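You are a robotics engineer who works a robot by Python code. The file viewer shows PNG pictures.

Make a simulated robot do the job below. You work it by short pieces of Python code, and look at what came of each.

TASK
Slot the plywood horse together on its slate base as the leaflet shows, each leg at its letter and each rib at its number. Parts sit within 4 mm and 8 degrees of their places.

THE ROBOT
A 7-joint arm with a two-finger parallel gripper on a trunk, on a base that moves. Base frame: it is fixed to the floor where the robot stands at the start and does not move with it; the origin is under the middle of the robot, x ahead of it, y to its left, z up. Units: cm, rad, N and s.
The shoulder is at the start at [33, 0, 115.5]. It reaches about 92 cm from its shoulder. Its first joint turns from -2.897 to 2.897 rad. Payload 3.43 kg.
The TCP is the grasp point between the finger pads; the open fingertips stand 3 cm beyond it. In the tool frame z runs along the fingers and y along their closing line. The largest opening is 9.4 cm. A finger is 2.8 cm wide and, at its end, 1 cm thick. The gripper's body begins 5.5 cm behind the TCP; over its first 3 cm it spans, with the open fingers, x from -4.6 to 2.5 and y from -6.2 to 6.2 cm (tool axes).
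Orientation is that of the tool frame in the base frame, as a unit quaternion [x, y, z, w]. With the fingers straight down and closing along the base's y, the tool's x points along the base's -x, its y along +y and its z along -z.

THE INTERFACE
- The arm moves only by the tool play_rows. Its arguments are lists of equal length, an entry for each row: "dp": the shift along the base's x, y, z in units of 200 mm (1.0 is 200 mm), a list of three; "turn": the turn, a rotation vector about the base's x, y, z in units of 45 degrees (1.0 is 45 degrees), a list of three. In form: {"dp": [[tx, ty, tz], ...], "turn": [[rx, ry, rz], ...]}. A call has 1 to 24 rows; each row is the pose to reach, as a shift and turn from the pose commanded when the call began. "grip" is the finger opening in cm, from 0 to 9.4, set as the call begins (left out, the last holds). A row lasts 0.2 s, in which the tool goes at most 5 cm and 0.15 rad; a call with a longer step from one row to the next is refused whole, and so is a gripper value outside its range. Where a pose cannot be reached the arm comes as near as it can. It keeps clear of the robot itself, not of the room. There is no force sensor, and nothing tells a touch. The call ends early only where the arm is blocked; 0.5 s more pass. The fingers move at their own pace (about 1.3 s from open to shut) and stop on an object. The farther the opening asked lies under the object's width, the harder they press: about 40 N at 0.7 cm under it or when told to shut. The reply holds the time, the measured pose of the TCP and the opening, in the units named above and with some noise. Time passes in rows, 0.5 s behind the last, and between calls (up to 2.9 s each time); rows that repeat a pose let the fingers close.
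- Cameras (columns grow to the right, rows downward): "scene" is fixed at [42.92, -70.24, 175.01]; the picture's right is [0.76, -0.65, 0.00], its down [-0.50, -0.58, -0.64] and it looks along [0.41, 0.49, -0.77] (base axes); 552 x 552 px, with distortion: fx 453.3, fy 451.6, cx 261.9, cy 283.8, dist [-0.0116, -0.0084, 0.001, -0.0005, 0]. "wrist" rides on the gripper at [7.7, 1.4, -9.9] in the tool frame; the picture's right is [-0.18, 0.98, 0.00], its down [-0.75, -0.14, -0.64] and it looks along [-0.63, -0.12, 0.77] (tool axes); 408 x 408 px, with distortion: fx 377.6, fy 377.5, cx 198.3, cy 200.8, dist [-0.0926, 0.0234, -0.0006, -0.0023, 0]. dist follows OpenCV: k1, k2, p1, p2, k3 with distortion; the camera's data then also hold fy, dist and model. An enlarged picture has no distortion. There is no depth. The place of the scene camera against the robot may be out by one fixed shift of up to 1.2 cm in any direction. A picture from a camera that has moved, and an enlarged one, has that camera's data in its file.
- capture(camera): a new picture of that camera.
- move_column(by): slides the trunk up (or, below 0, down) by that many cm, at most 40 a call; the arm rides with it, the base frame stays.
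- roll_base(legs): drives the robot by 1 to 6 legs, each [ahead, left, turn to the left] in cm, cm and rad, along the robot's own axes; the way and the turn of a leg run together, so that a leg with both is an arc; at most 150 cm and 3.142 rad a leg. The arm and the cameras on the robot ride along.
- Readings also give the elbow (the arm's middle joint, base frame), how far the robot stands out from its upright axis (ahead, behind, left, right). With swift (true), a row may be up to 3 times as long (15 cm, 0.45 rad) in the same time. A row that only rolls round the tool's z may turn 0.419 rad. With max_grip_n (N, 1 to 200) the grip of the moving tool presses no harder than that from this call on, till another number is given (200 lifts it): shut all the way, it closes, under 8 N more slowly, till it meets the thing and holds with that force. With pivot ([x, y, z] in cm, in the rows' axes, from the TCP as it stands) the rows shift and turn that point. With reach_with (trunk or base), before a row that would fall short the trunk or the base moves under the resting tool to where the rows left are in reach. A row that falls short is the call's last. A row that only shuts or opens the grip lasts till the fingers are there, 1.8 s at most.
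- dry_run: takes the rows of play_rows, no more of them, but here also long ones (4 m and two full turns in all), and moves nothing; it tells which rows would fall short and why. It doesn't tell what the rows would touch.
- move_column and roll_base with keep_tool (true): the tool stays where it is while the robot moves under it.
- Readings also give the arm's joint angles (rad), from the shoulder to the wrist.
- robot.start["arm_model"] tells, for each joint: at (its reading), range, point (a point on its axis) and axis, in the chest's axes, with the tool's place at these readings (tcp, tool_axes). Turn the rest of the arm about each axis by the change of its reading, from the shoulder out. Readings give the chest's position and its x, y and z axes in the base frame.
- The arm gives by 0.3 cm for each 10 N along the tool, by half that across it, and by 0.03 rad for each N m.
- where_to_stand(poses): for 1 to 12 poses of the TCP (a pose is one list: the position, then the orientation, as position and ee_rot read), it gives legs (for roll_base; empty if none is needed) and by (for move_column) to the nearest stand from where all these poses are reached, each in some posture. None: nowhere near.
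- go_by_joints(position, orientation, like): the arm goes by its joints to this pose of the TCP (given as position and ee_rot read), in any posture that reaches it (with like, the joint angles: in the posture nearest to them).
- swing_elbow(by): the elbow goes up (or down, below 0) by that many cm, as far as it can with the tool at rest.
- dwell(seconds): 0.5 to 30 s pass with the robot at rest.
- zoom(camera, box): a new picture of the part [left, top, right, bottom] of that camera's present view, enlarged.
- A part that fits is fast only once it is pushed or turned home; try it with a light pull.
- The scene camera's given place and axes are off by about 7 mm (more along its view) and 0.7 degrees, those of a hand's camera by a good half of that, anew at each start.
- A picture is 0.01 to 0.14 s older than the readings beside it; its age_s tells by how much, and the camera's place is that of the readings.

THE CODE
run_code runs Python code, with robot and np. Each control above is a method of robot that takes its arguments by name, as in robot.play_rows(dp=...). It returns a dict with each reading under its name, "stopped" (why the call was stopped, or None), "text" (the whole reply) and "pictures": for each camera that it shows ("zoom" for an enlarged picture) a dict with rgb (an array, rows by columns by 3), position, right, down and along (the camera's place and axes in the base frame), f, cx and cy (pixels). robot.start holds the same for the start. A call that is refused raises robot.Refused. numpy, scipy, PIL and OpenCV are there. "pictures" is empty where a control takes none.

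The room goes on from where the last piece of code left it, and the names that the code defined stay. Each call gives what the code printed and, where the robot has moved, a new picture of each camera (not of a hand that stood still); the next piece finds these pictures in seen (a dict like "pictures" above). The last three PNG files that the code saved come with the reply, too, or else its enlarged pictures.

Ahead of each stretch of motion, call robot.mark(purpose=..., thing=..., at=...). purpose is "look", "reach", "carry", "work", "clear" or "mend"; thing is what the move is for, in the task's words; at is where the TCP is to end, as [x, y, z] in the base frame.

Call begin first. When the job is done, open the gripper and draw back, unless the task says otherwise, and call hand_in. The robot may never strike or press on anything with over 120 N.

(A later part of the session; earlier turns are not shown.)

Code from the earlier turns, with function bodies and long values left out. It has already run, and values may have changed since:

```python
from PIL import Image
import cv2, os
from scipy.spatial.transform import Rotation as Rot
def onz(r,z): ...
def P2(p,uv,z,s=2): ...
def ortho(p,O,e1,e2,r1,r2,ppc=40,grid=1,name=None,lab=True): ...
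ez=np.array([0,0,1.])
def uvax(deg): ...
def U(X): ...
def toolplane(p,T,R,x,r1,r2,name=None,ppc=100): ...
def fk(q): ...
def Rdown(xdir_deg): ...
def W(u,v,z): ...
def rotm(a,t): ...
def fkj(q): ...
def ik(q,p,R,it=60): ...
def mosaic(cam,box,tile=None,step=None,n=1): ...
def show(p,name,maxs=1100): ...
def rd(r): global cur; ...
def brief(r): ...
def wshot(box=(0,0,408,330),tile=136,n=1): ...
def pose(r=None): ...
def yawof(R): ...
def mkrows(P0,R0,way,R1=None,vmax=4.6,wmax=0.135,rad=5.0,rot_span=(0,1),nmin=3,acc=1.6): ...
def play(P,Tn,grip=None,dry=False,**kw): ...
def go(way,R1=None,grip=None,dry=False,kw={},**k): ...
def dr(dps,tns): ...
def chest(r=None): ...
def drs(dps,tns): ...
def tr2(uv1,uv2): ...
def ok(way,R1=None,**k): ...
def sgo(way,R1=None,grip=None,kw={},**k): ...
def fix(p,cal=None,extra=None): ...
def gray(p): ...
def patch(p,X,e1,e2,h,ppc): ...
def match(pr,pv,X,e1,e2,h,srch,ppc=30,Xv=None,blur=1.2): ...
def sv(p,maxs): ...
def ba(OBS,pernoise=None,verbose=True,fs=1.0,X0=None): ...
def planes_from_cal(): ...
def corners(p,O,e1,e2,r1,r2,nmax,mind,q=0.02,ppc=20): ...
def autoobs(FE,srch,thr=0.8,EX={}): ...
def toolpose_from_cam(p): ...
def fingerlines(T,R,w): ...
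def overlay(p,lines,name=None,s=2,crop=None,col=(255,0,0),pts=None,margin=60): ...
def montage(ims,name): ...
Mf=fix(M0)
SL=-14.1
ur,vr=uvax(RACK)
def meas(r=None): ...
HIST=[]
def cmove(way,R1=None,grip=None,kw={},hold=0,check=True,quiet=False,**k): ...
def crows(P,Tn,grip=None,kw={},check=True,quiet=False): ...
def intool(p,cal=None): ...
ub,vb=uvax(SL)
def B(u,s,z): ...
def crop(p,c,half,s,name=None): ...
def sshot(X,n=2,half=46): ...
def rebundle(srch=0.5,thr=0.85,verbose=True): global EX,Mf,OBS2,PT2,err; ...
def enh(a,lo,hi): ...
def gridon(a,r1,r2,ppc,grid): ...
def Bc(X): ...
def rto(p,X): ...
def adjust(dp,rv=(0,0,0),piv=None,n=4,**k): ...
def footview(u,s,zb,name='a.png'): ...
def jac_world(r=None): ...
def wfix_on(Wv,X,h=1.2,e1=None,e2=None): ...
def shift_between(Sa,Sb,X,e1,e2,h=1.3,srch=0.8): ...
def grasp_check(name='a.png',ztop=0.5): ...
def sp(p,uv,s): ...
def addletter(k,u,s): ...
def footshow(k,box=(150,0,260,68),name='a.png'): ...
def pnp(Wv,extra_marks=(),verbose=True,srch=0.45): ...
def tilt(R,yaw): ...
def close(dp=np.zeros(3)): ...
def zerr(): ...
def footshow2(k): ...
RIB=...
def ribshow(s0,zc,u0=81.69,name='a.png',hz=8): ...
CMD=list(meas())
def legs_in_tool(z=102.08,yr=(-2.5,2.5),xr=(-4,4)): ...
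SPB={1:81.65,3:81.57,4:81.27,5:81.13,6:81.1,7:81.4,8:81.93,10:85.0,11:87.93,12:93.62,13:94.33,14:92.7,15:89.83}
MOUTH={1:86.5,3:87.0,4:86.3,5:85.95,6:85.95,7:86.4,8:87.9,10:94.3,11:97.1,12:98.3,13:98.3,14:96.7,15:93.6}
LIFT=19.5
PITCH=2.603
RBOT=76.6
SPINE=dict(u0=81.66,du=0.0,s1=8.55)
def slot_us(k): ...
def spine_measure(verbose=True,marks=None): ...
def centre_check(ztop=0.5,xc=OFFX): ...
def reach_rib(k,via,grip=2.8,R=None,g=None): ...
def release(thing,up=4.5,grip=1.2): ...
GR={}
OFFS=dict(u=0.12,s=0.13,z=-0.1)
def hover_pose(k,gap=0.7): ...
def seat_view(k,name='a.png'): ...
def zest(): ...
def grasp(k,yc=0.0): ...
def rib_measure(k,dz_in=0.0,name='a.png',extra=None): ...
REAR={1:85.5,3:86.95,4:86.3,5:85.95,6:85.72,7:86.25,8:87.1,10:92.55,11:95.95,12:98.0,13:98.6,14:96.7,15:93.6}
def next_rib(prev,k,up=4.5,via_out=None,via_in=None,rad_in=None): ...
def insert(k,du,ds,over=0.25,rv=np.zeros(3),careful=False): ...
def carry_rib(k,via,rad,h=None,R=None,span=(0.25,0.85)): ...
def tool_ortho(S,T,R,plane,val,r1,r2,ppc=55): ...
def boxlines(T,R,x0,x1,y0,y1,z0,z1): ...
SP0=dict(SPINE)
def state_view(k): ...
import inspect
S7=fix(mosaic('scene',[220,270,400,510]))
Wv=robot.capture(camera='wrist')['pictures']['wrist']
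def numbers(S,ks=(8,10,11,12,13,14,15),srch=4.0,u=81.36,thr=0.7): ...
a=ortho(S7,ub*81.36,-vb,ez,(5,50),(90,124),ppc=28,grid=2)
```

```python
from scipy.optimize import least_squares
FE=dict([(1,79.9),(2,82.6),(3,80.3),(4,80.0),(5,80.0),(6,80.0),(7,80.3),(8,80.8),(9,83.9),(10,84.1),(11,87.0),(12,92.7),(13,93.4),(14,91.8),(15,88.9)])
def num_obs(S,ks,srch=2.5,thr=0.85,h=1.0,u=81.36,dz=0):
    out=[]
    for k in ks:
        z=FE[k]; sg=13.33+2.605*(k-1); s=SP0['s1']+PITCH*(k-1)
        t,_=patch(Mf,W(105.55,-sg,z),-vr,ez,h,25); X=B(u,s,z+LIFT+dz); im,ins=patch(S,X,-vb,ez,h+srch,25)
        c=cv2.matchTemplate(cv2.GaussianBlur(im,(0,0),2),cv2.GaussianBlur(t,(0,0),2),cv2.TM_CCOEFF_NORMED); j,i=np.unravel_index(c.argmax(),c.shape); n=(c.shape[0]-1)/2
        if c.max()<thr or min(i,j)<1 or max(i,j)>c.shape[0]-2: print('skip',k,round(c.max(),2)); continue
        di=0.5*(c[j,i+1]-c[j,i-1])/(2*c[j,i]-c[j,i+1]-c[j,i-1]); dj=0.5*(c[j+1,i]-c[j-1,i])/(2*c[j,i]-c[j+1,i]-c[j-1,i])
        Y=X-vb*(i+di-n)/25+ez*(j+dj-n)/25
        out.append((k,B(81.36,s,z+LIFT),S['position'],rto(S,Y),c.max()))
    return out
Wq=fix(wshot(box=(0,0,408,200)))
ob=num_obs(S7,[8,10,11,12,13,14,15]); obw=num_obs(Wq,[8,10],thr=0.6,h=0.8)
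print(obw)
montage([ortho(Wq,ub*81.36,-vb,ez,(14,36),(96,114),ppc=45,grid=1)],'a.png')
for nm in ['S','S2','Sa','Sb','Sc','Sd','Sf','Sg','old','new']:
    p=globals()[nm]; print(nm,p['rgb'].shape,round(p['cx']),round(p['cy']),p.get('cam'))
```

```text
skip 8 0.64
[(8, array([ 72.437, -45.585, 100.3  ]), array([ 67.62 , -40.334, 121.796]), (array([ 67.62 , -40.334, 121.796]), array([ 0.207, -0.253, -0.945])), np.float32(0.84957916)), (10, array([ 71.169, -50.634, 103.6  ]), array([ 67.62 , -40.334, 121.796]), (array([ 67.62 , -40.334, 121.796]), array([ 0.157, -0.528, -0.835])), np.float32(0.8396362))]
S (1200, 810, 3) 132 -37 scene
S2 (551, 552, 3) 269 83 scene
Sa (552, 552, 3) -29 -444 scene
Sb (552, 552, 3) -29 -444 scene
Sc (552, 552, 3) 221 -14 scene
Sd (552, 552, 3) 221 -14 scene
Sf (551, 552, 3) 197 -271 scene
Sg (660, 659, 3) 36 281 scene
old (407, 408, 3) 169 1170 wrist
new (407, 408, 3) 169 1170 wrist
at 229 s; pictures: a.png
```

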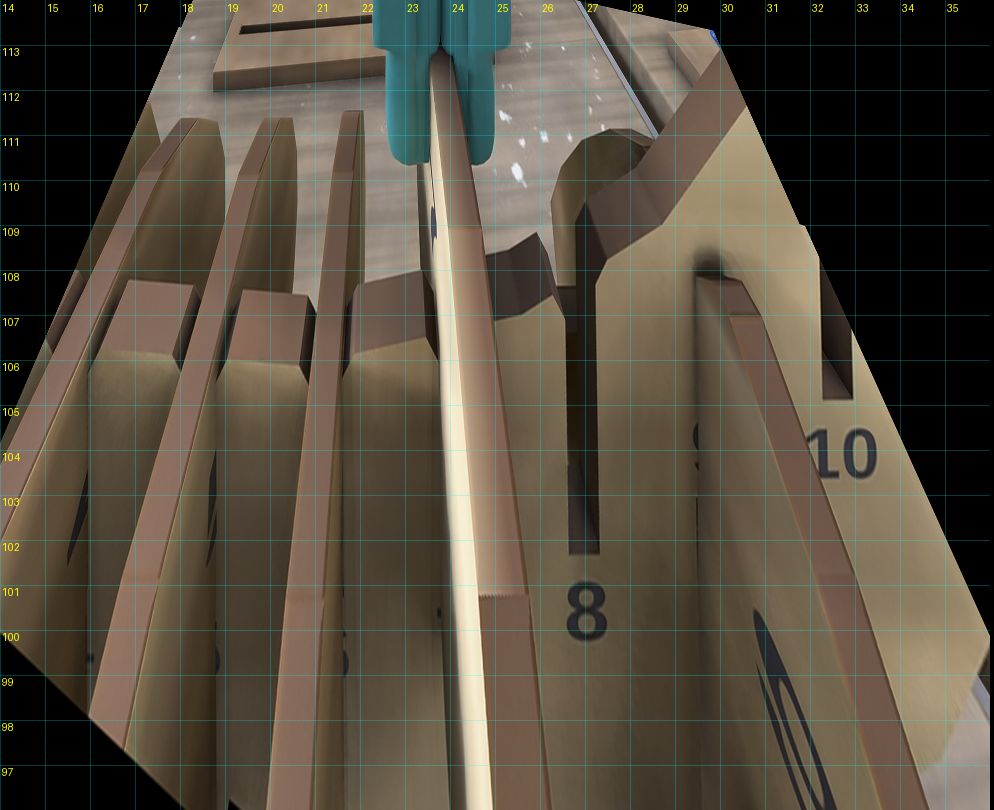

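```python
def fit_spine(obs,wts=None,prior=None):
    c0=B(81.66,24,101)
    def res(x):
        R=Rot.from_rotvec(x[3]*ub+x[4]*vb+x[5]*ez); t=B(x[0],x[1],x[2]); r=[]
        for k,X,o,(o2,d),c in obs:
            Y=c0+R.apply(X-c0)+t; e=(Y-o2)-d*((Y-o2)@d); r+=list(e)
        r+=list(x[3:]*np.array([1.0,0.3,1.0]))
        return np.array(r)
    s=least_squares(res,np.zeros(6)); return s.x,s.fun
x,f=fit_spine(ob); print('scene only',x.round(3),np.abs(f).max().round(3))
x,f=fit_spine(ob+obw); print('both',x.round(3),f.round(2))
print(RIB[7],SPB[7],MOUTH[7],REAR[7],RIB[9],GR)
for h in HIST[-6:]: print(round(h[0],1),Bc(h[1]),Bc(h[3]),tilt(h[4],180+SL).round(3),h[5])
u,s=slot_us(7)
S7b=fix(mosaic('scene',[255,325,330,400],n=3))
a=ortho(S7b,-vb*(s+0.3),ub,ez,(u-7,u+7),(99,114),ppc=60,grid=1)
b=ortho(Mf,ur*(RIB[7][0]-0.3),-vr,ez,(-RIB[7][1]-7,-RIB[7][1]+7),(75,90),ppc=60,grid=1)
montage([a,b],'a.png')
```

```text
scene only [-0.226 -0.003  1.797 -0.009  0.008 -0.002] 0.009
both [-0.479  0.091  1.959 -0.013  0.018  0.003] [-0.12  0.03 -0.04 -0.07  0.02 -0.02  0.    0.01  0.    0.02  0.    0.01  0.02 -0.01  0.   -0.   -0.02 -0.    0.04 -0.01  0.01  0.1  -0.02  0.03 -0.01  0.01
  0.  ]
(85.23, 28.47, 81.62, 86.67, 4.7) 81.4 86.4 86.25 (94.73, 20.5, 80.1, 90.0, 4.7) {1: {'z': np.float64(86.0785090131418)}, 3: {'z': np.float64(87.63813292382784)}, 4: {'z': np.float64(86.98170287879326)}, 5: {'z': np.float64(86.70319738958217)}, 6: {'z': 86.97}, 7: {'z': np.float64(87.26977478764869)}}
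213.8 [ 83.617  21.257 110.576] [ 83.514  21.229 110.409] [ 0.003  0.069 -0.004] 1.17
218.3 [ 83.428 -31.961  87.32 ] [ 83.38  -31.844  87.477] [ 0.001  0.003 -1.508] 2.78
219.4 [ 83.558 -31.97   87.32 ] [ 83.474 -31.94   87.363] [ 0.002  0.004 -1.509] 0.5
225.3 [ 83.545  23.832 117.37 ] [ 83.328  23.818 117.117] [ 0.     0.004 -0.002] 0.5
227.3 [ 83.605  23.922 109.909] [ 83.798  24.085 111.149] [-0.004  0.016 -0.001] 0.51
229.2 [ 83.605  23.922 112.009] [ 83.523  24.048 111.977] [-0.001 -0.002 -0.003] 0.5
at 229 s; pictures: a.png
```

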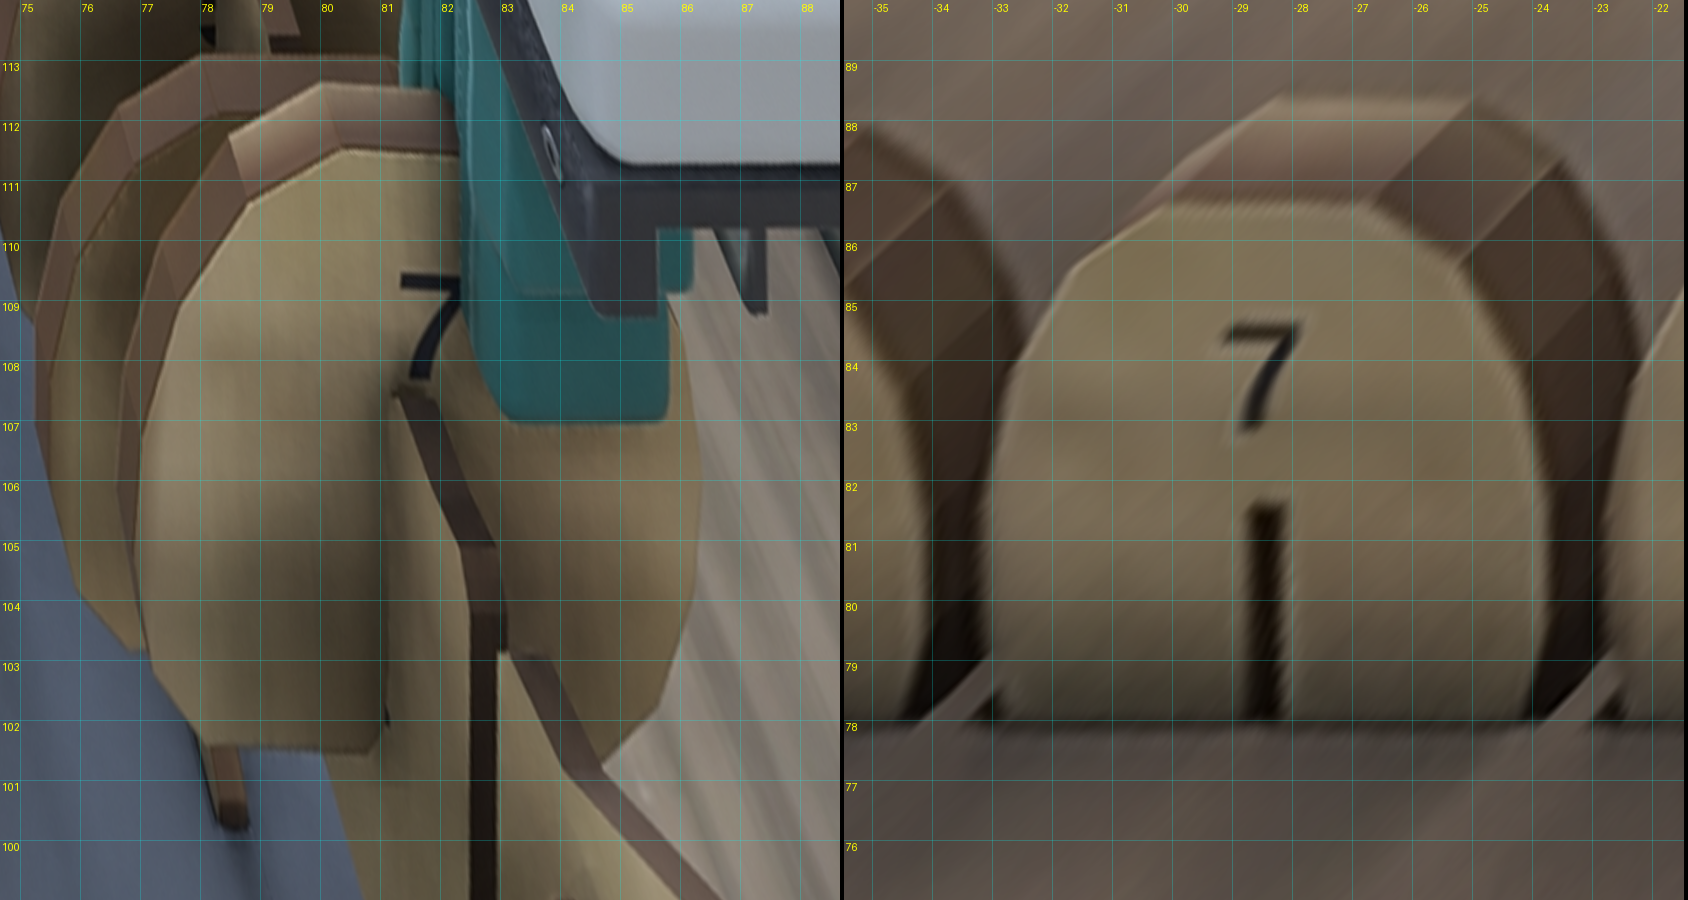

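```python
piv=B(81.55,24.05,102.3)
robot.mark(purpose='mend',thing='rib 7',at=(CMD[0]+B(-0.5,-0.08,-2.7)).tolist())
a_=piv-CMD[0]; P=[];Tn=[]
for dz,fr in [(0.3,0),(0.8,0.1),(1.4,0.3),(1.9,0.6),(2.4,0.9),(2.8,1.0)]:
    rv=-0.055*fr*vb; P.append(B(0.03*fr,-0.08*fr,-dz)+a_-Rot.from_rotvec(rv).apply(a_)); Tn.append(rv)
crows(P,Tn)
print('zerr',zerr(),Bc(meas()[0]),tilt(meas()[1],180+SL))
S7=fix(mosaic('scene',[240,290,375,490]))
ob=num_obs(S7,[10,11,12,13,14,15]); x,f=fit_spine(ob); print('spine offset',x.round(3))
S7b=fix(mosaic('scene',[255,325,330,400],n=3))
a=ortho(S7b,-vb*(s+0.3),ub,ez,(u-7,u+7),(97,112),ppc=60,grid=1)
show(S7,'b.png',1000); montage([a,np.array(Image.open('b.png'))],'a.png'); import os; os.remove('b.png')
```

```text
t 230.9 n 6 cmd [ 74.787 -43.368 109.307] err [ 0.01 -0.08  0.09] rot mrad [-3.6  9.2 -1. ] w 0.5 q [ 0.19  1.38  1.7   1.89 -1.3  -1.52 -1.86] chest z 140.61
zerr 0.09264197859442902 [ 83.129  23.913 109.4  ] [-0.006 -0.045 -0.001]
spine offset [-0.255 -0.109 -0.15   0.001  0.001 -0.005]
at 231 s; pictures: scene, wrist, a.png
```

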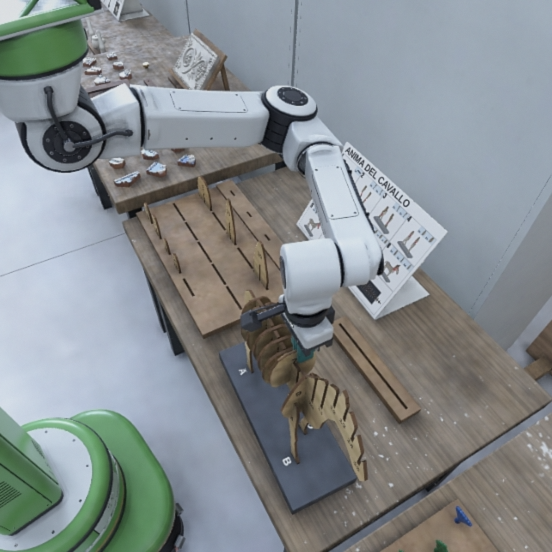

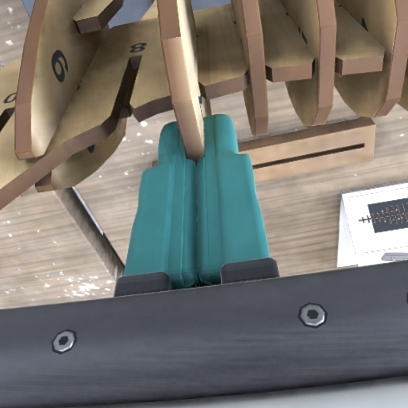

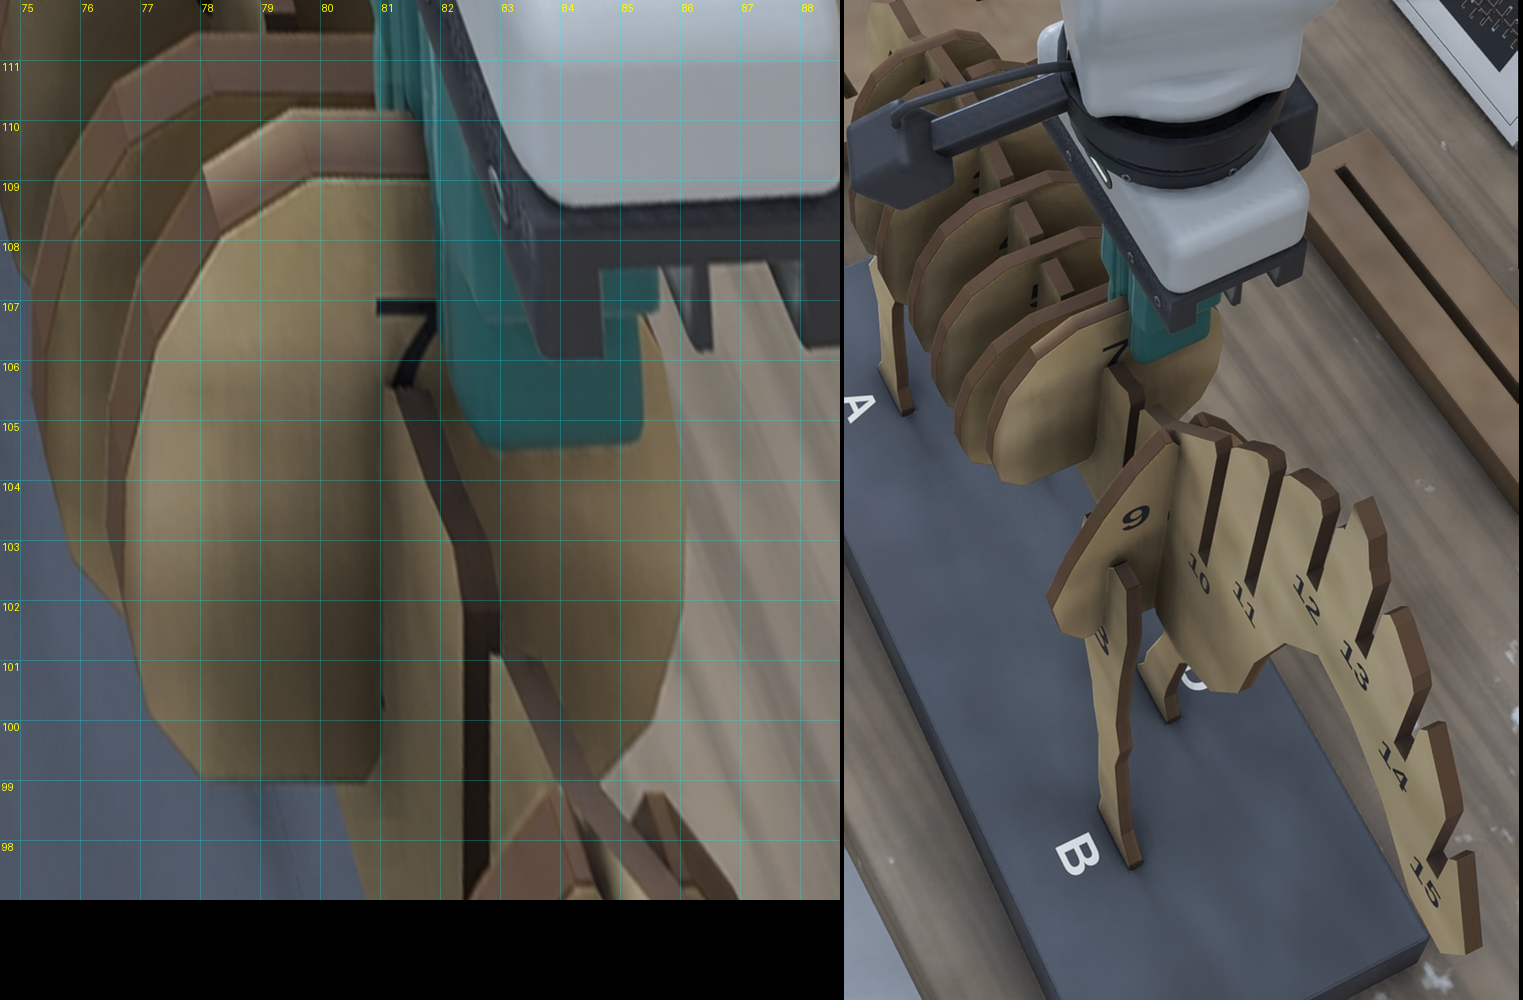

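```python
robot.mark(purpose='work',thing='rib 7',at=(CMD[0]+B(0.2,0.1,-3.2)).tolist())
crows([B(0.1,0.05,-0.3),B(0.2,0.1,-0.9),B(0.2,0.1,-1.5)],np.zeros((3,3)))
print(zerr())
if zerr()<0.3:
    adjust(-ez*1.75,n=3); print(zerr())
print(Bc(meas()[0]),tilt(meas()[1],180+SL))
S7=fix(mosaic('scene',[240,290,375,490]))
ob=num_obs(S7,[10,11,12,13,14,15]); x,f=fit_spine(ob); print('spine offset',x.round(3))
S7b=fix(mosaic('scene',[255,325,330,410],n=2))
a=ortho(S7b,-vb*(s+0.3),ub,ez,(u-7,u+7),(94,109),ppc=60,grid=1)
print('top should be',SPB[7]+LIFT+RIB[7][3]-RIB[7][2])
show(S7,'b.png',1000); montage([a,np.array(Image.open('b.png'))],'a.png'); import os; os.remove('b.png')
```

```text
t 232.0 n 3 cmd [ 74.956 -43.513 107.807] err [-0.08 -0.08  0.17] rot mrad [-3.2  7.1 -2.8] w 0.5 q [ 0.2   1.35  1.72  1.87 -1.27 -1.51 -1.85] chest z 140.61
0.16650539378763085
t 232.8 n 3 cmd [ 74.956 -43.513 106.057] err [-0.05 -0.13  0.5 ] rot mrad [-5.4  5.7 -2.6] w 0.5 q [ 0.19  1.33  1.74  1.86 -1.24 -1.49 -1.84] chest z 140.64
0.49870603845099026
[ 83.281  24.075 106.556] [-0.007 -0.049 -0.002]
spine offset [-0.07   0.04  -0.126  0.001  0.012 -0.001]
top should be 105.94999999999999
at 233 s; pictures: scene, wrist, a.png
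```

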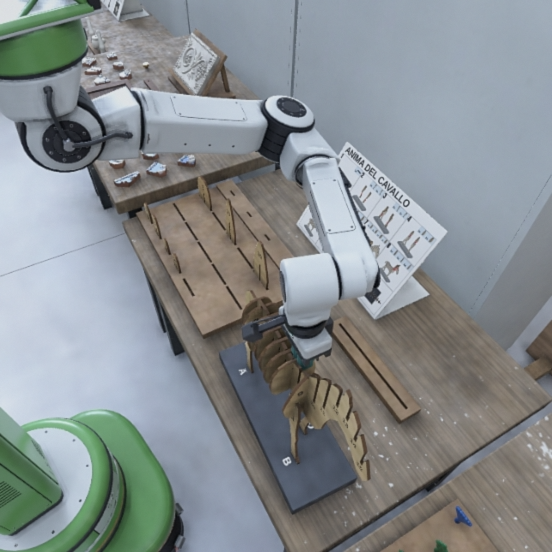

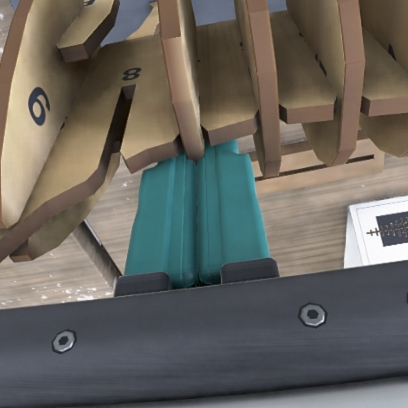

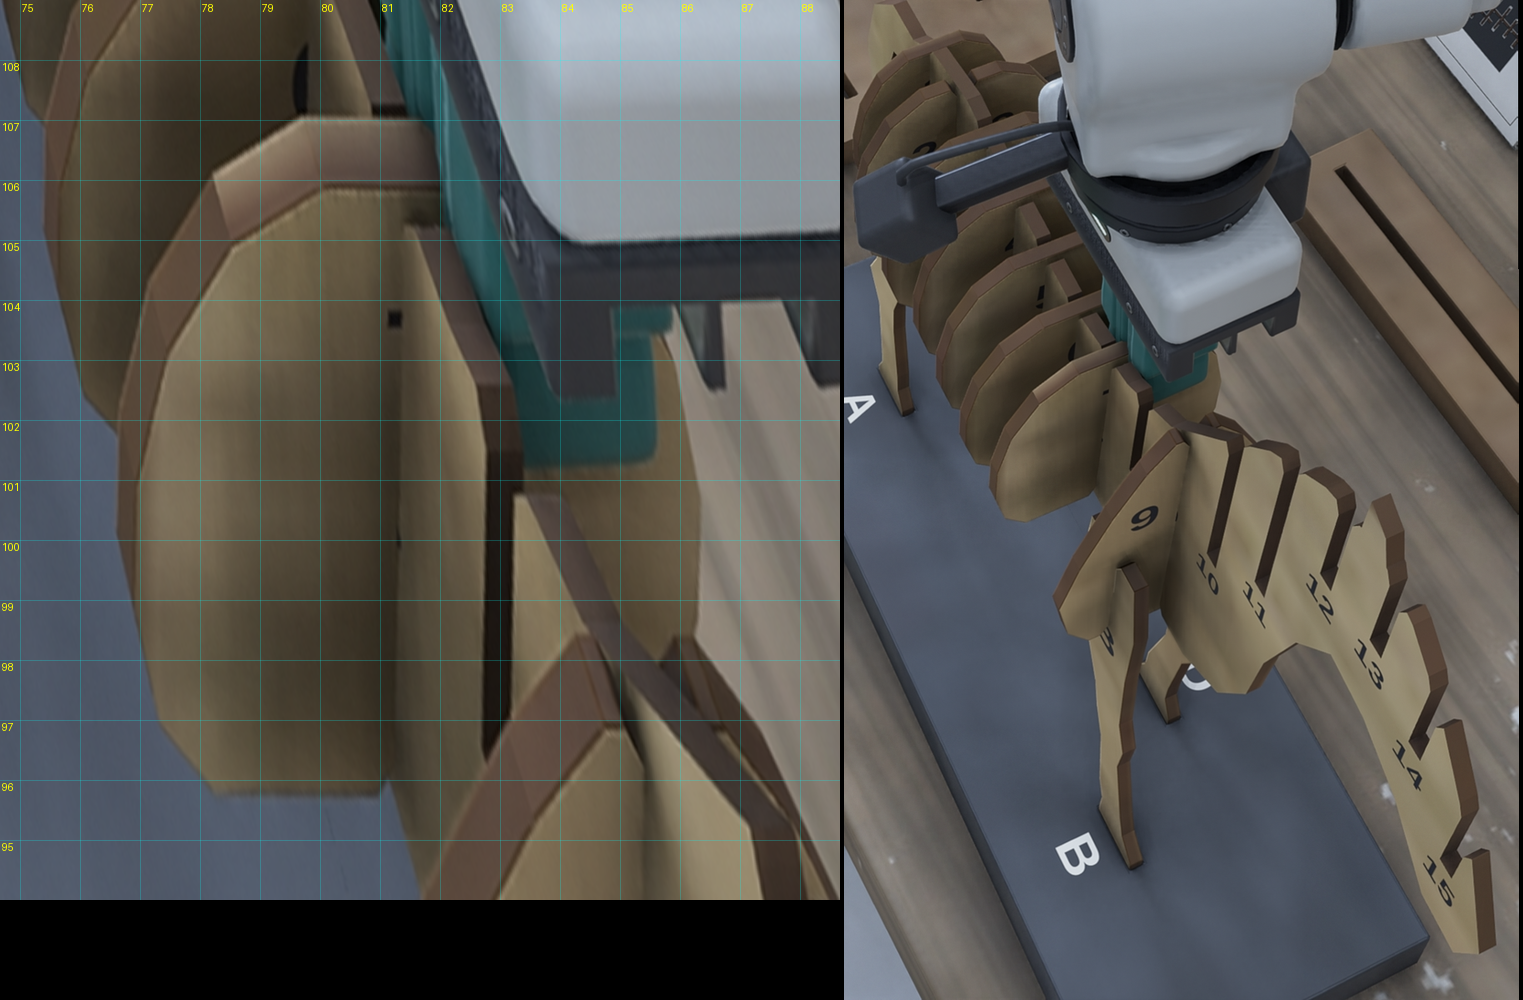

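```python
def release(thing,up=4.5,grip=1.2,d=np.zeros(3)):
    robot.mark(purpose='clear',thing=thing,at=(CMD[0]+ez*up).tolist())
    e=float(np.clip(zerr()-0.05,0,0.5))
    z=[0.7*e,e,e,e]+[e+(up-e)*x for x in (0.12,0.4,0.75,1)]
    return crows([ez*x+d*max(0,(x-e)/(up-e)) for x in z],np.zeros((len(z),3)),grip=grip)
def spine_now(ks=(10,11,12,13,14,15),S=None,verbose=True):
    S=S or fix(mosaic('scene',[240,290,375,490]))
    ob=num_obs(S,ks,srch=1.8); out={}
    for k,X,o,r,c in ob:
        P=Bc(onz(r,X[2])); out[k]=(P[0]+0.3,P[1])
    if verbose: print('spine at numbers:',{k:(round(float(a),2),round(float(b-PITCH*(k-1)),2)) for k,(a,b) in out.items()})
    if len(ob)>=4 and verbose: print('rigid',fit_spine(ob)[0].round(3))
    return out,S
release('rib 7',up=4.8)
reach_rib(8,[W(87,-2,112),W(93,30,105)])
yc,a=centre_check(); print('y off %.2f'%yc)
sp,S=spine_now()
show(S,'b.png',1200); montage([a,np.array(Image.open('b.png'))],'a.png'); os.remove('b.png')
```

```text
t 234.8 n 8 cmd [ 74.956 -43.513 110.857] err [-0.2  -0.01 -0.06] rot mrad [-0.4 -0.1 -1.4] w 1.16 q [ 0.2   1.38  1.67  1.9  -1.31 -1.55 -1.86] chest z 140.82
t 240.8 n 23 cmd [101.768  29.084  88.35 ] err [-0.02  0.07 -0.09] rot mrad [ 1.2  1.6 -2.5] w 2.75 q [-1.22  1.14  1.84  0.86 -1.4  -1.09  2.01] chest z 140.81
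y off 0.11
spine at numbers: {10: (81.66, 8.41), 11: (81.64, 8.41), 12: (81.63, 8.41), 13: (81.63, 8.41), 14: (81.62, 8.4), 15: (81.61, 8.39)}
rigid [ 0.059  0.02  -0.14   0.    -0.    -0.003]
at 241 s; pictures: scene, wrist, a.png
```

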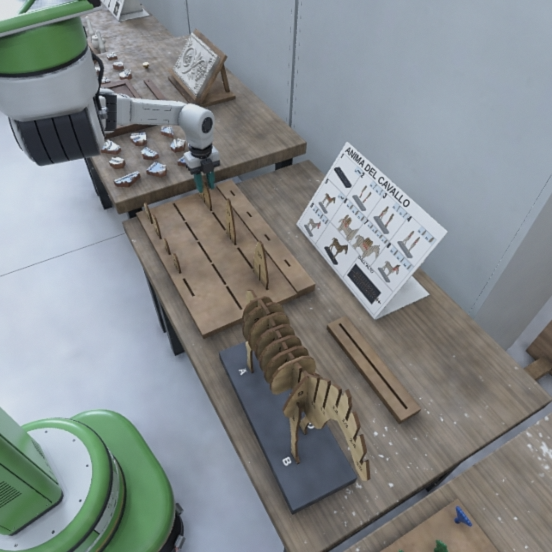

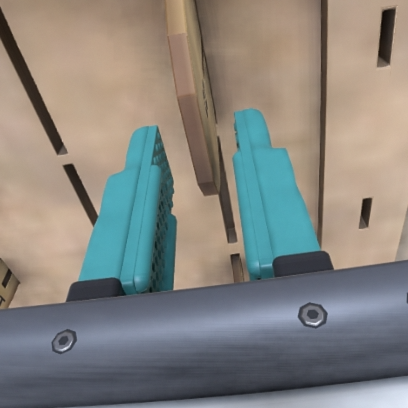

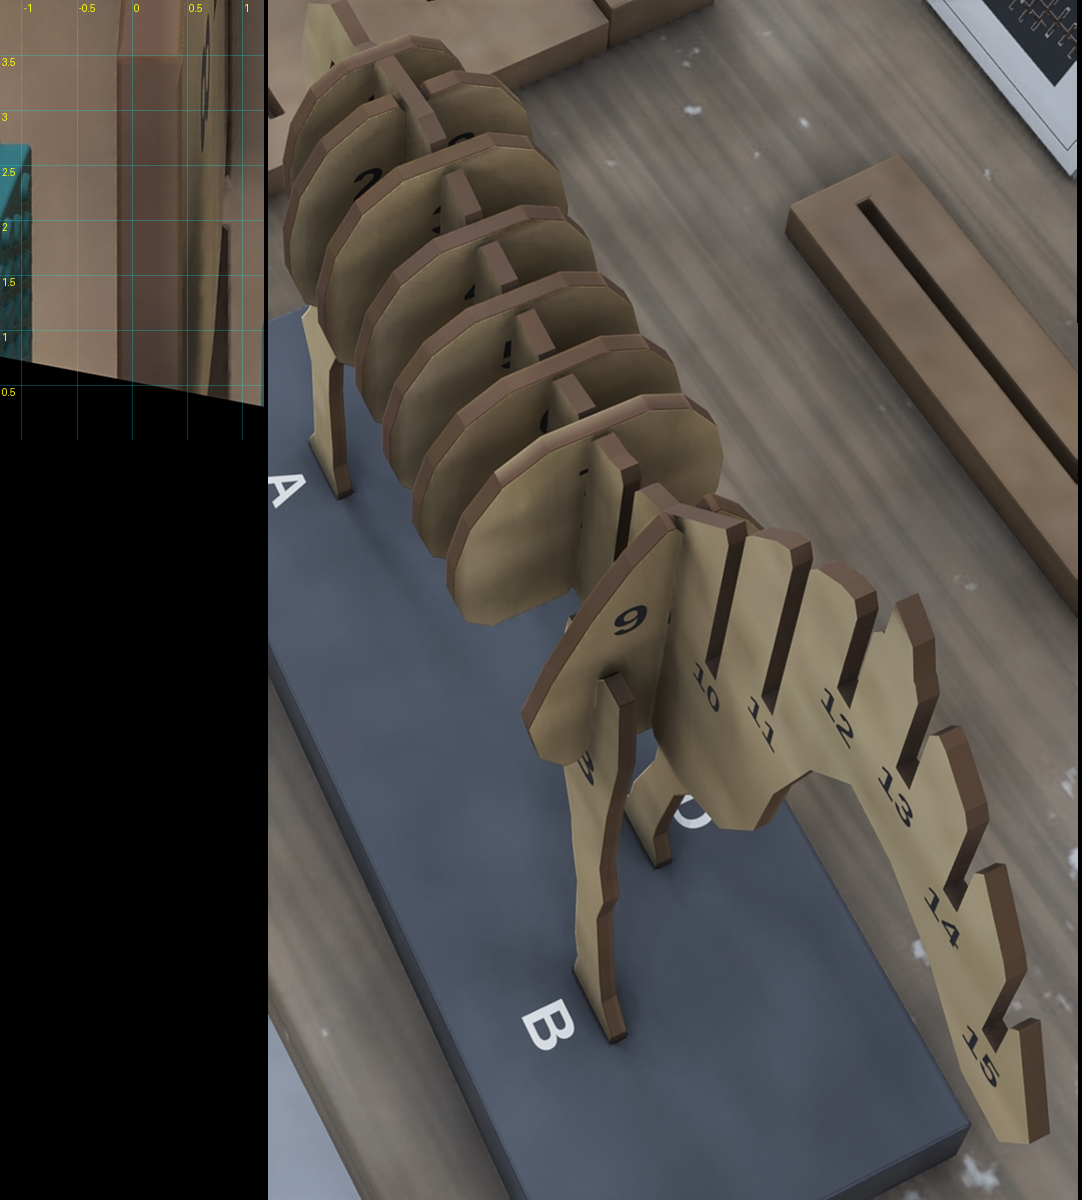

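```python
def set_spine(sp):
    ks=sorted(sp); s_=np.array([sp[k][1] for k in ks]); u_=np.array([sp[k][0] for k in ks])
    co=np.polyfit(s_-25,u_,1) if len(ks)>=3 else (SPINE['du'],u_.mean()-SPINE['du']*(s_.mean()-25))
    SPINE.update(u0=float(co[1]),du=float(co[0]),s1=float(np.median([sp[k][1]-PITCH*(k-1) for k in ks]))); print(SPINE)
set_spine(sp)
print(RIB[8],SPB[8],MOUTH[8],REAR[8],Bc(hover_pose(7)))
grasp(8,yc)
print(HIST[-1][5])
assert 0.4<HIST[-1][5]<0.6
carry_rib(8,[W(94.78,47.1,108),W(86,-9,123)],[11,8])
du,ds=rib_measure(8)
```

```text
{'u0': 81.67455871792171, 'du': -0.00312548849714605, 's1': 8.41019900780445}
(94.73, 48.95, 82.1, 87.7, 4.7) 81.93 87.9 87.1 [ 83.558  23.898 117.37 ]
t 242.0 n 1 cmd [101.768  29.084  88.35 ] err [-0.03  0.07 -0.06] rot mrad [ 0.4 -0.2 -1.8] w 0.46 q [-1.22  1.14  1.84  0.86 -1.4  -1.09  2.01] chest z 140.82
grasp z 88.27
0.46
t 248.3 n 27 cmd [ 74.576 -46.057 119.868] err [ 0.03  0.   -0.11] rot mrad [-2.2  5.4  0.9] w 0.46 q [ 0.25  1.53  1.54  1.82 -1.54 -1.6  -1.83] chest z 140.61
SCENE: slot top u 81.83 z 113.87 (exp z 113.60) w 0.62 -> need du -0.25 ds 0.14 (slot u 81.67 s 26.63) | tcp [ 83.57  26.49 119.77] tilt [-0.003  0.007  0.001]
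at 248 s; pictures: scene, wrist, a.png
```

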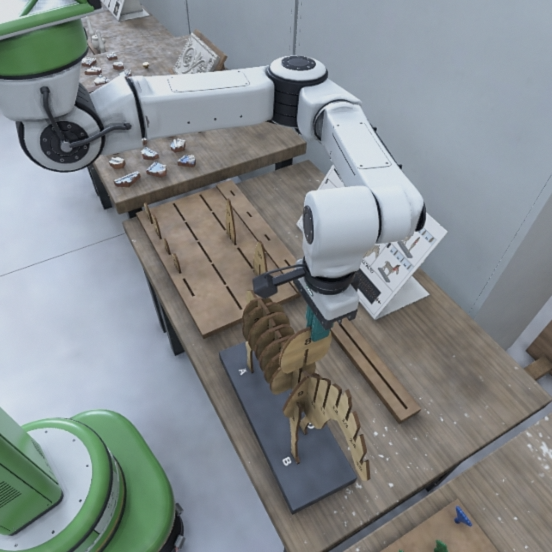

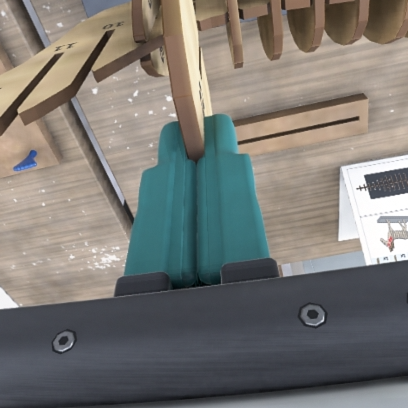

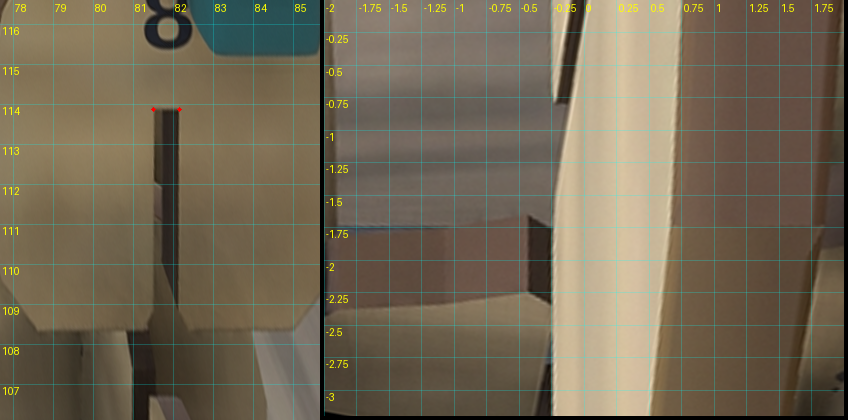

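```python
HV={}
def rib_z(k):
    zb=zest()-(GR[k]['z']-RBOT); return zb, zb+RIB[k][2]-RBOT
def hover_ref(k,du,ds):
    u,s=slot_us(k); zb,zst=rib_z(k); X=B(u-du,s-ds+0.3,zst)
    HV[k]=dict(X=X,S=fix(sshot(X+ez*0.5,n=2)),z=zest())
def descend1(k,du,ds,rv=np.zeros(3),gap=0.4):
    zb,zst=rib_z(k); zm=MOUTH[k]+LIFT; zs_=SPB[k]+LIFT; total=zst-zs_; e2=min(zst-zm,zb-zs_)-gap
    c=B(du,ds,0); robot.mark(purpose='carry',thing='rib %d'%k,at=(CMD[0]+c-ez*total).tolist())
    zz=[0.3,0.8]+list(np.linspace(0.8,e2-0.4,max(1,int(np.ceil((e2-1.2)/1.2)))+1)[1:])+[e2]
    crows([c-ez*z for z in zz],[rv]*len(zz)); print('down %.2f of %.2f zerr %.2f'%(e2,total,zerr()))
def pre_measure(k,ks=(10,11,12,13,14,15),name='a.png',off=(-0.9,1.6),h=1.3):
    H=HV[k]; dz=zest()-H['z']; X=H['X']+ez*dz; S=fix(sshot(X+ez*0.5,n=2)); o=ub*off[0]+ez*off[1]
    t,_=patch(H['S'],H['X']+o,ub,ez,h,50); im,_=patch(S,X+o,ub,ez,h+0.9,50)
    g=lambda a: cv2.GaussianBlur(a,(0,0),2.5)-cv2.GaussianBlur(a,(0,0),12)
    c=cv2.matchTemplate(g(im),g(t),cv2.TM_CCOEFF_NORMED); j,i=np.unravel_index(c.argmax(),c.shape); n=(c.shape[0]-1)/2
    Y=X+o+ub*(i-n)/50+ez*(j-n)/50; P=Bc(onz(rto(S,Y),(X+o)[2])-o); ur_,sr=P[0],P[1]-0.3
    sp,_=spine_now([x for x in ks if x>k or x>=10],verbose=True)
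    if len(sp)>=3: set_spine(sp)
    u,s=slot_us(k); Tm,Rm_=meas()
    print('match %.2f rib u %.2f s %.2f | slot u %.2f s %.2f -> need du %.2f ds %.2f | tcp'%(c.max(),ur_,sr,u,s,u-ur_,s-sr),Bc(Tm).round(2),'tilt',tilt(Rm_,180+SL).round(3))
    zb,zst=rib_z(k)
    a=ortho(S,-vb*(sr+0.3),ub,ez,(u-4,u+3),(zb-1,zst+3),ppc=70,grid=1)
    Wv=fix(wshot(box=(110,0,246,136),tile=136)); Tm2=Bc(Wv['T'])
    b=ortho(Wv,ub*(u-0.3-OFFS['u']),-vb,ez,(Tm2[1]-2.5,Tm2[1]+2.5),(zb-1,zst+3),ppc=70,grid=0.5)
    montage([a,b],name); return u-ur_,s-sr
hover_ref(8,du,ds)
descend1(8,-0.22,0.05)
du,ds=pre_measure(8)
```

```text
t 250.0 n 7 cmd [ 74.351 -46.052 114.064] err [-0.14  0.03 -0.17] rot mrad [-2.8  5.5  1.3] w 0.46 q [ 0.25  1.46  1.63  1.82 -1.45 -1.54 -1.83] chest z 140.44
down 5.80 of 12.17 zerr -0.17
spine at numbers: {10: (81.57, 8.42), 11: (81.55, 8.42), 12: (81.53, 8.42), 13: (81.52, 8.41), 14: (81.52, 8.4), 15: (81.51, 8.4)}
rigid [-0.02   0.021 -0.145  0.    -0.    -0.004]
{'u0': 81.5915380419505, 'du': -0.004433779106225337, 's1': 8.414159652778446}
match 0.99 rib u 81.60 s 26.53 | slot u 81.58 s 26.64 -> need du -0.01 ds 0.10 | tcp [ 83.19  26.55 113.89] tilt [-0.004  0.007  0.001]
at 250 s; pictures: scene, wrist, a.png
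```

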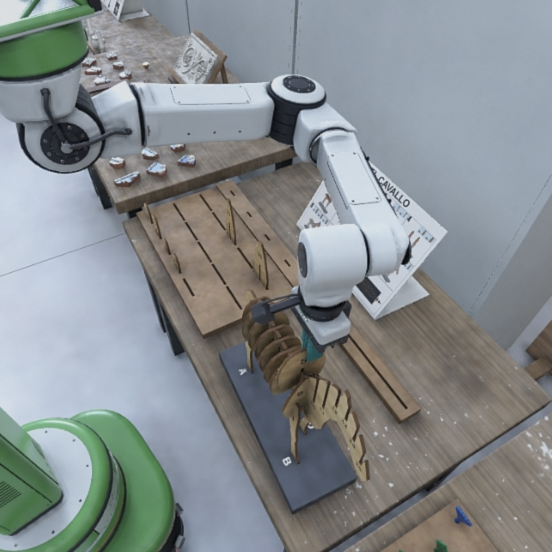

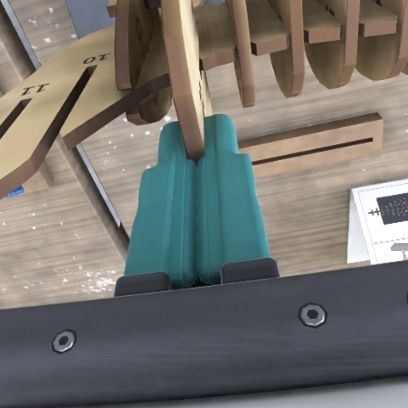

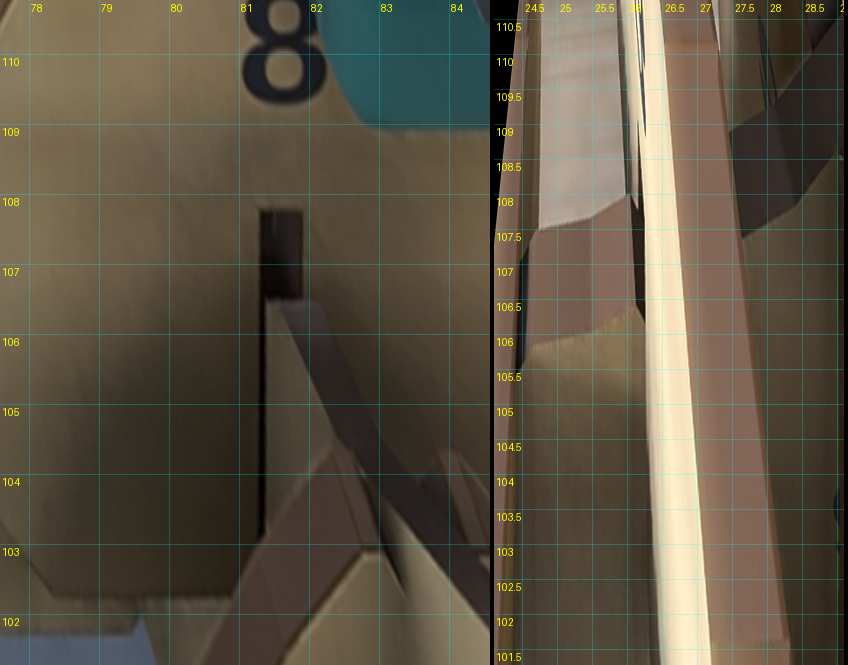

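```python
def descend2(k,du,ds,over=0.22,first=1.5,rv=np.zeros(3)):
    zb,zst=rib_z(k); zs_=SPB[k]+LIFT; rem=zst-zs_; c=B(du,ds,0); first=min(first,rem-0.5)
    robot.mark(purpose='work',thing='rib %d'%k,at=(CMD[0]+c-ez*rem).tolist())
    crows([c-ez*0.2,c-ez*0.6,c-ez*(0.3+first/2),c-ez*first],[rv]*4)
    if zerr()>0.25: print('RESIST',zerr()); return False
    d=rem+over-first; n=max(2,int(np.ceil(d/1.2))); adjust(-ez*d,n=n)
    e=HIST[-1][3][2]-(zs_+GR[k]['z']-RIB[k][2]); print('seat: tcp z off expected by %.2f, zerr %.2f'%(e,zerr())); return abs(e)<0.25
ok=descend2(8,0.04,0.08,first=2.0)
print(ok)
sp,S=spine_now()
seat_view(8)
```

```text
t 251.2 n 4 cmd [ 74.37  -46.139 112.064] err [-0.11 -0.06 -0.2 ] rot mrad [-1.   4.4  0.8] w 0.46 q [ 0.26  1.42  1.66  1.8  -1.41 -1.52 -1.82] chest z 140.44
t 252.5 n 4 cmd [ 74.37  -46.139 107.493] err [-0.11 -0.24  0.56] rot mrad [-5.9 12.3 -0.6] w 0.47 q [ 0.26  1.37  1.72  1.76 -1.35 -1.46 -1.8 ] chest z 140.45
seat: tcp z off expected by 0.45, zerr 0.56
False
spine at numbers: {10: (81.64, 8.52), 11: (81.65, 8.53), 12: (81.67, 8.54), 13: (81.67, 8.53), 14: (81.65, 8.52), 15: (81.63, 8.51)}
rigid [ 0.035  0.112 -0.158  0.002  0.006 -0.002]
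rib top should be at 107.03
at 253 s; pictures: scene, wrist, a.png
```

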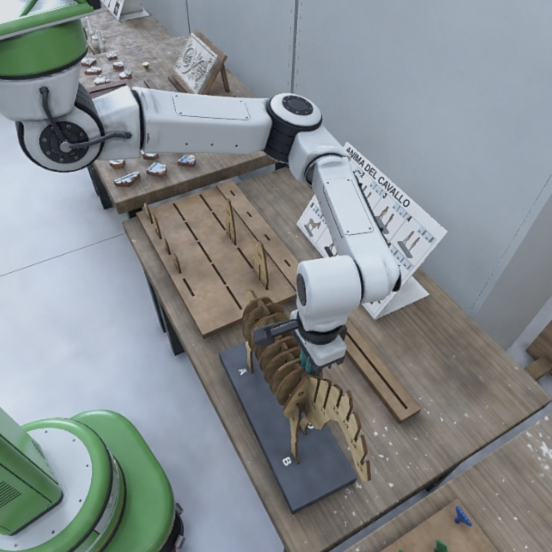

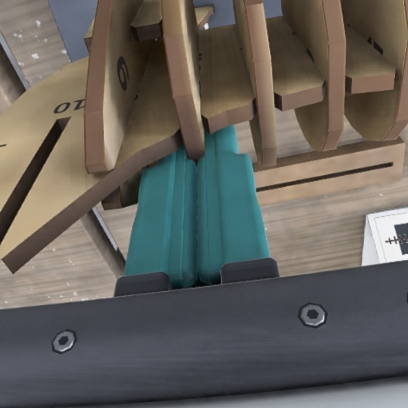

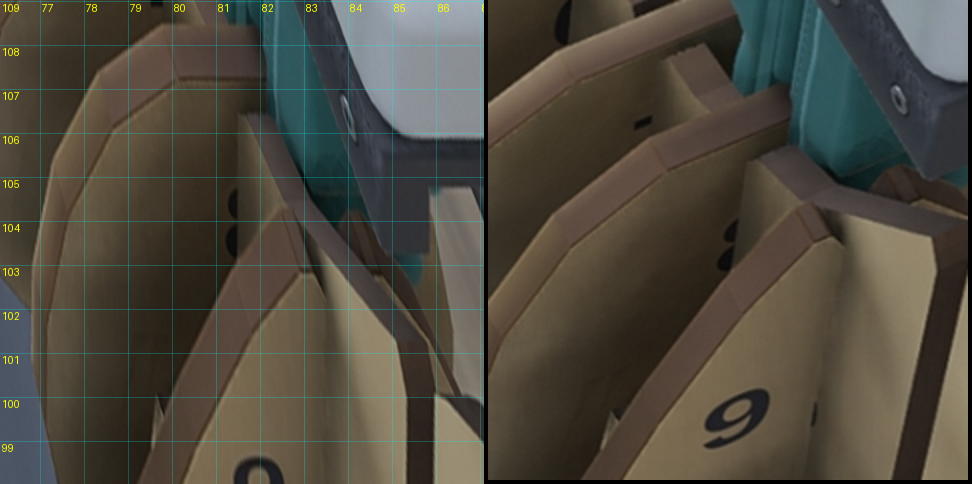

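```python
set_spine(sp); u,s=slot_us(8)
S=fix(mosaic('scene',[255,330,345,425],n=3))
a=ortho(S,-vb*(s+0.3),ub,ez,(u-6,u+4),(99,110),ppc=75,grid=0.5)
b=ortho(S,ub*(u-0.3),-vb,ez,(23,36),(103,117),ppc=60,grid=1)
montage([a,b],'a.png')
show(S,'b.png')
print({k:(round(REAR[k]+LIFT,2),round(MOUTH[k]+LIFT,2),round(SPB[k]+LIFT,2)) for k in range(8,16) if k in REAR})
print(Bc(meas()[0]))
```

```text
{'u0': 81.65912173224935, 'du': -0.000626508310044834, 's1': 8.52361407398418}
{8: (106.6, 107.4, 101.43), 10: (112.05, 113.8, 104.5), 11: (115.45, 116.6, 107.43), 12: (117.5, 117.8, 113.12), 13: (118.1, 117.8, 113.83), 14: (116.2, 116.2, 112.2), 15: (113.1, 113.1, 109.33)}
[ 83.324  26.894 108.053]
at 253 s; pictures: a.png, b.png
```

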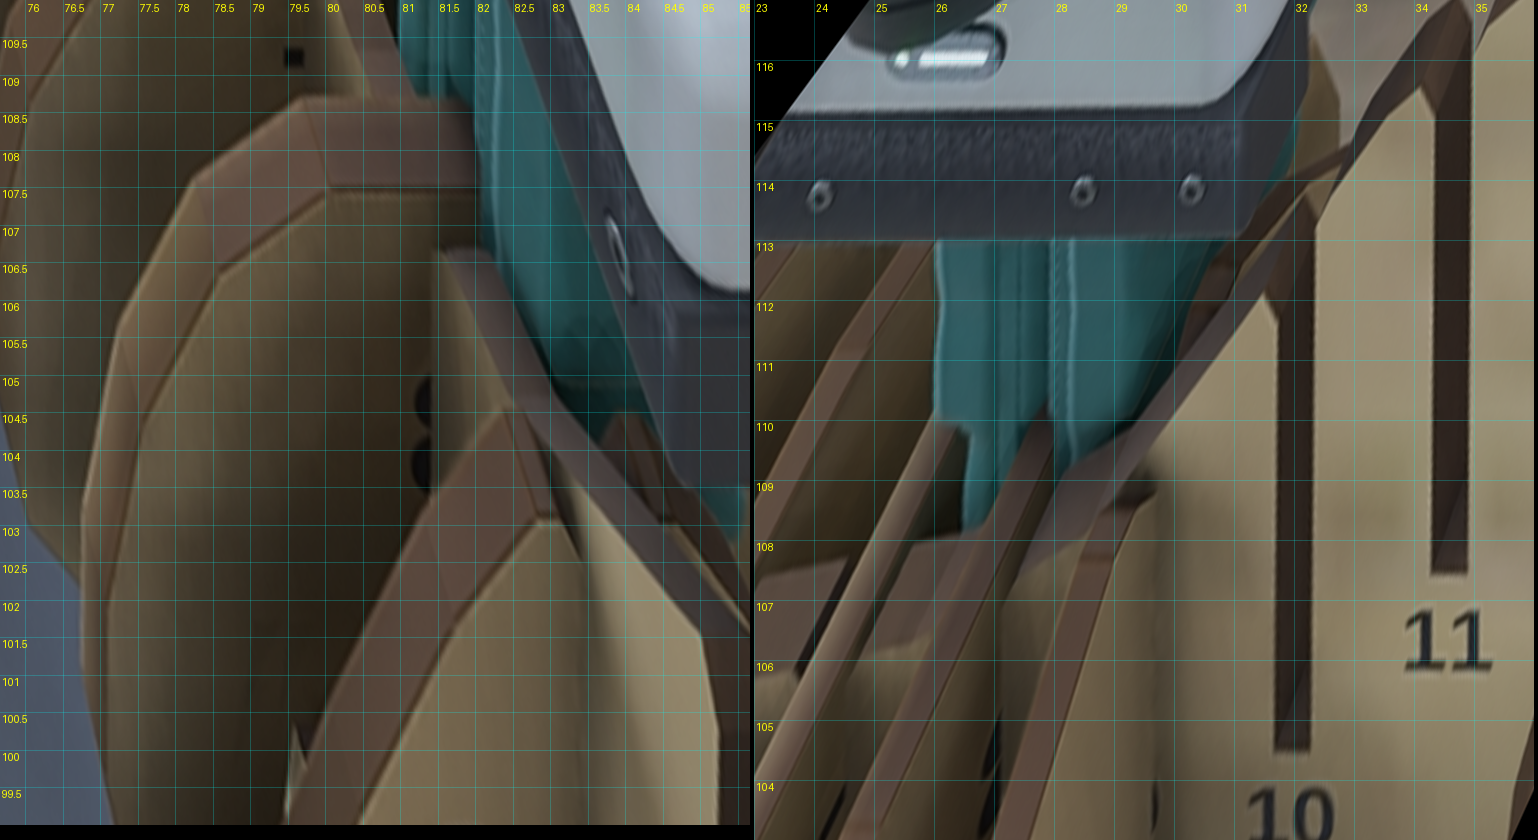

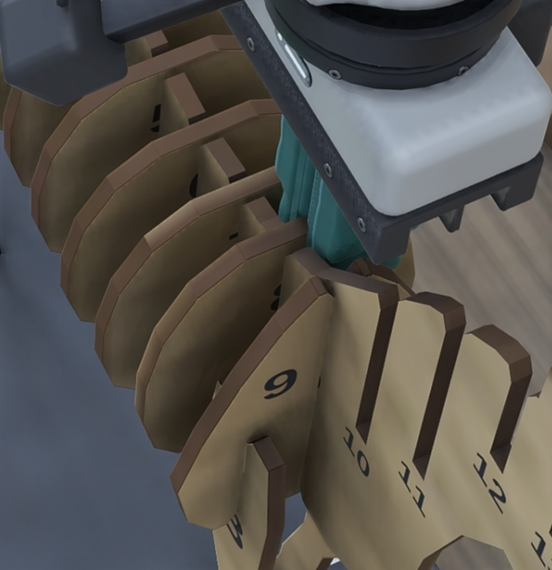

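```python
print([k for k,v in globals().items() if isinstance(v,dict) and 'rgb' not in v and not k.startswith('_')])
for k in ['LEG','LEGS','SLOT','SLOTS']:
    if k in globals(): print(k,globals()[k])
Wv=fix(wshot(box=(60,0,260,136),tile=68))
show(Wv,'b.png',1300)
S=fix(mosaic('scene',[250,340,335,470],n=2))
a=ortho(S,ub*79.22,-vb,ez,(22,36),(79,104),ppc=40,grid=1)
b=ortho(S,ub*83.57,-vb,ez,(22,36),(79,104),ppc=40,grid=1)
montage([a,b],'a.png')
```

```text
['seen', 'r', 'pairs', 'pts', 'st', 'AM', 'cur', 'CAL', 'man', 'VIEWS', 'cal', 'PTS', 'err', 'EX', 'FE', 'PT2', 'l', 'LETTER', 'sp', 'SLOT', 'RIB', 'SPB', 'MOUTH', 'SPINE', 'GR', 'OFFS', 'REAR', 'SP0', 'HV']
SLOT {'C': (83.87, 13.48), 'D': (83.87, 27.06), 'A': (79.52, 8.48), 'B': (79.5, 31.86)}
at 253 s; pictures: b.png, a.png
```

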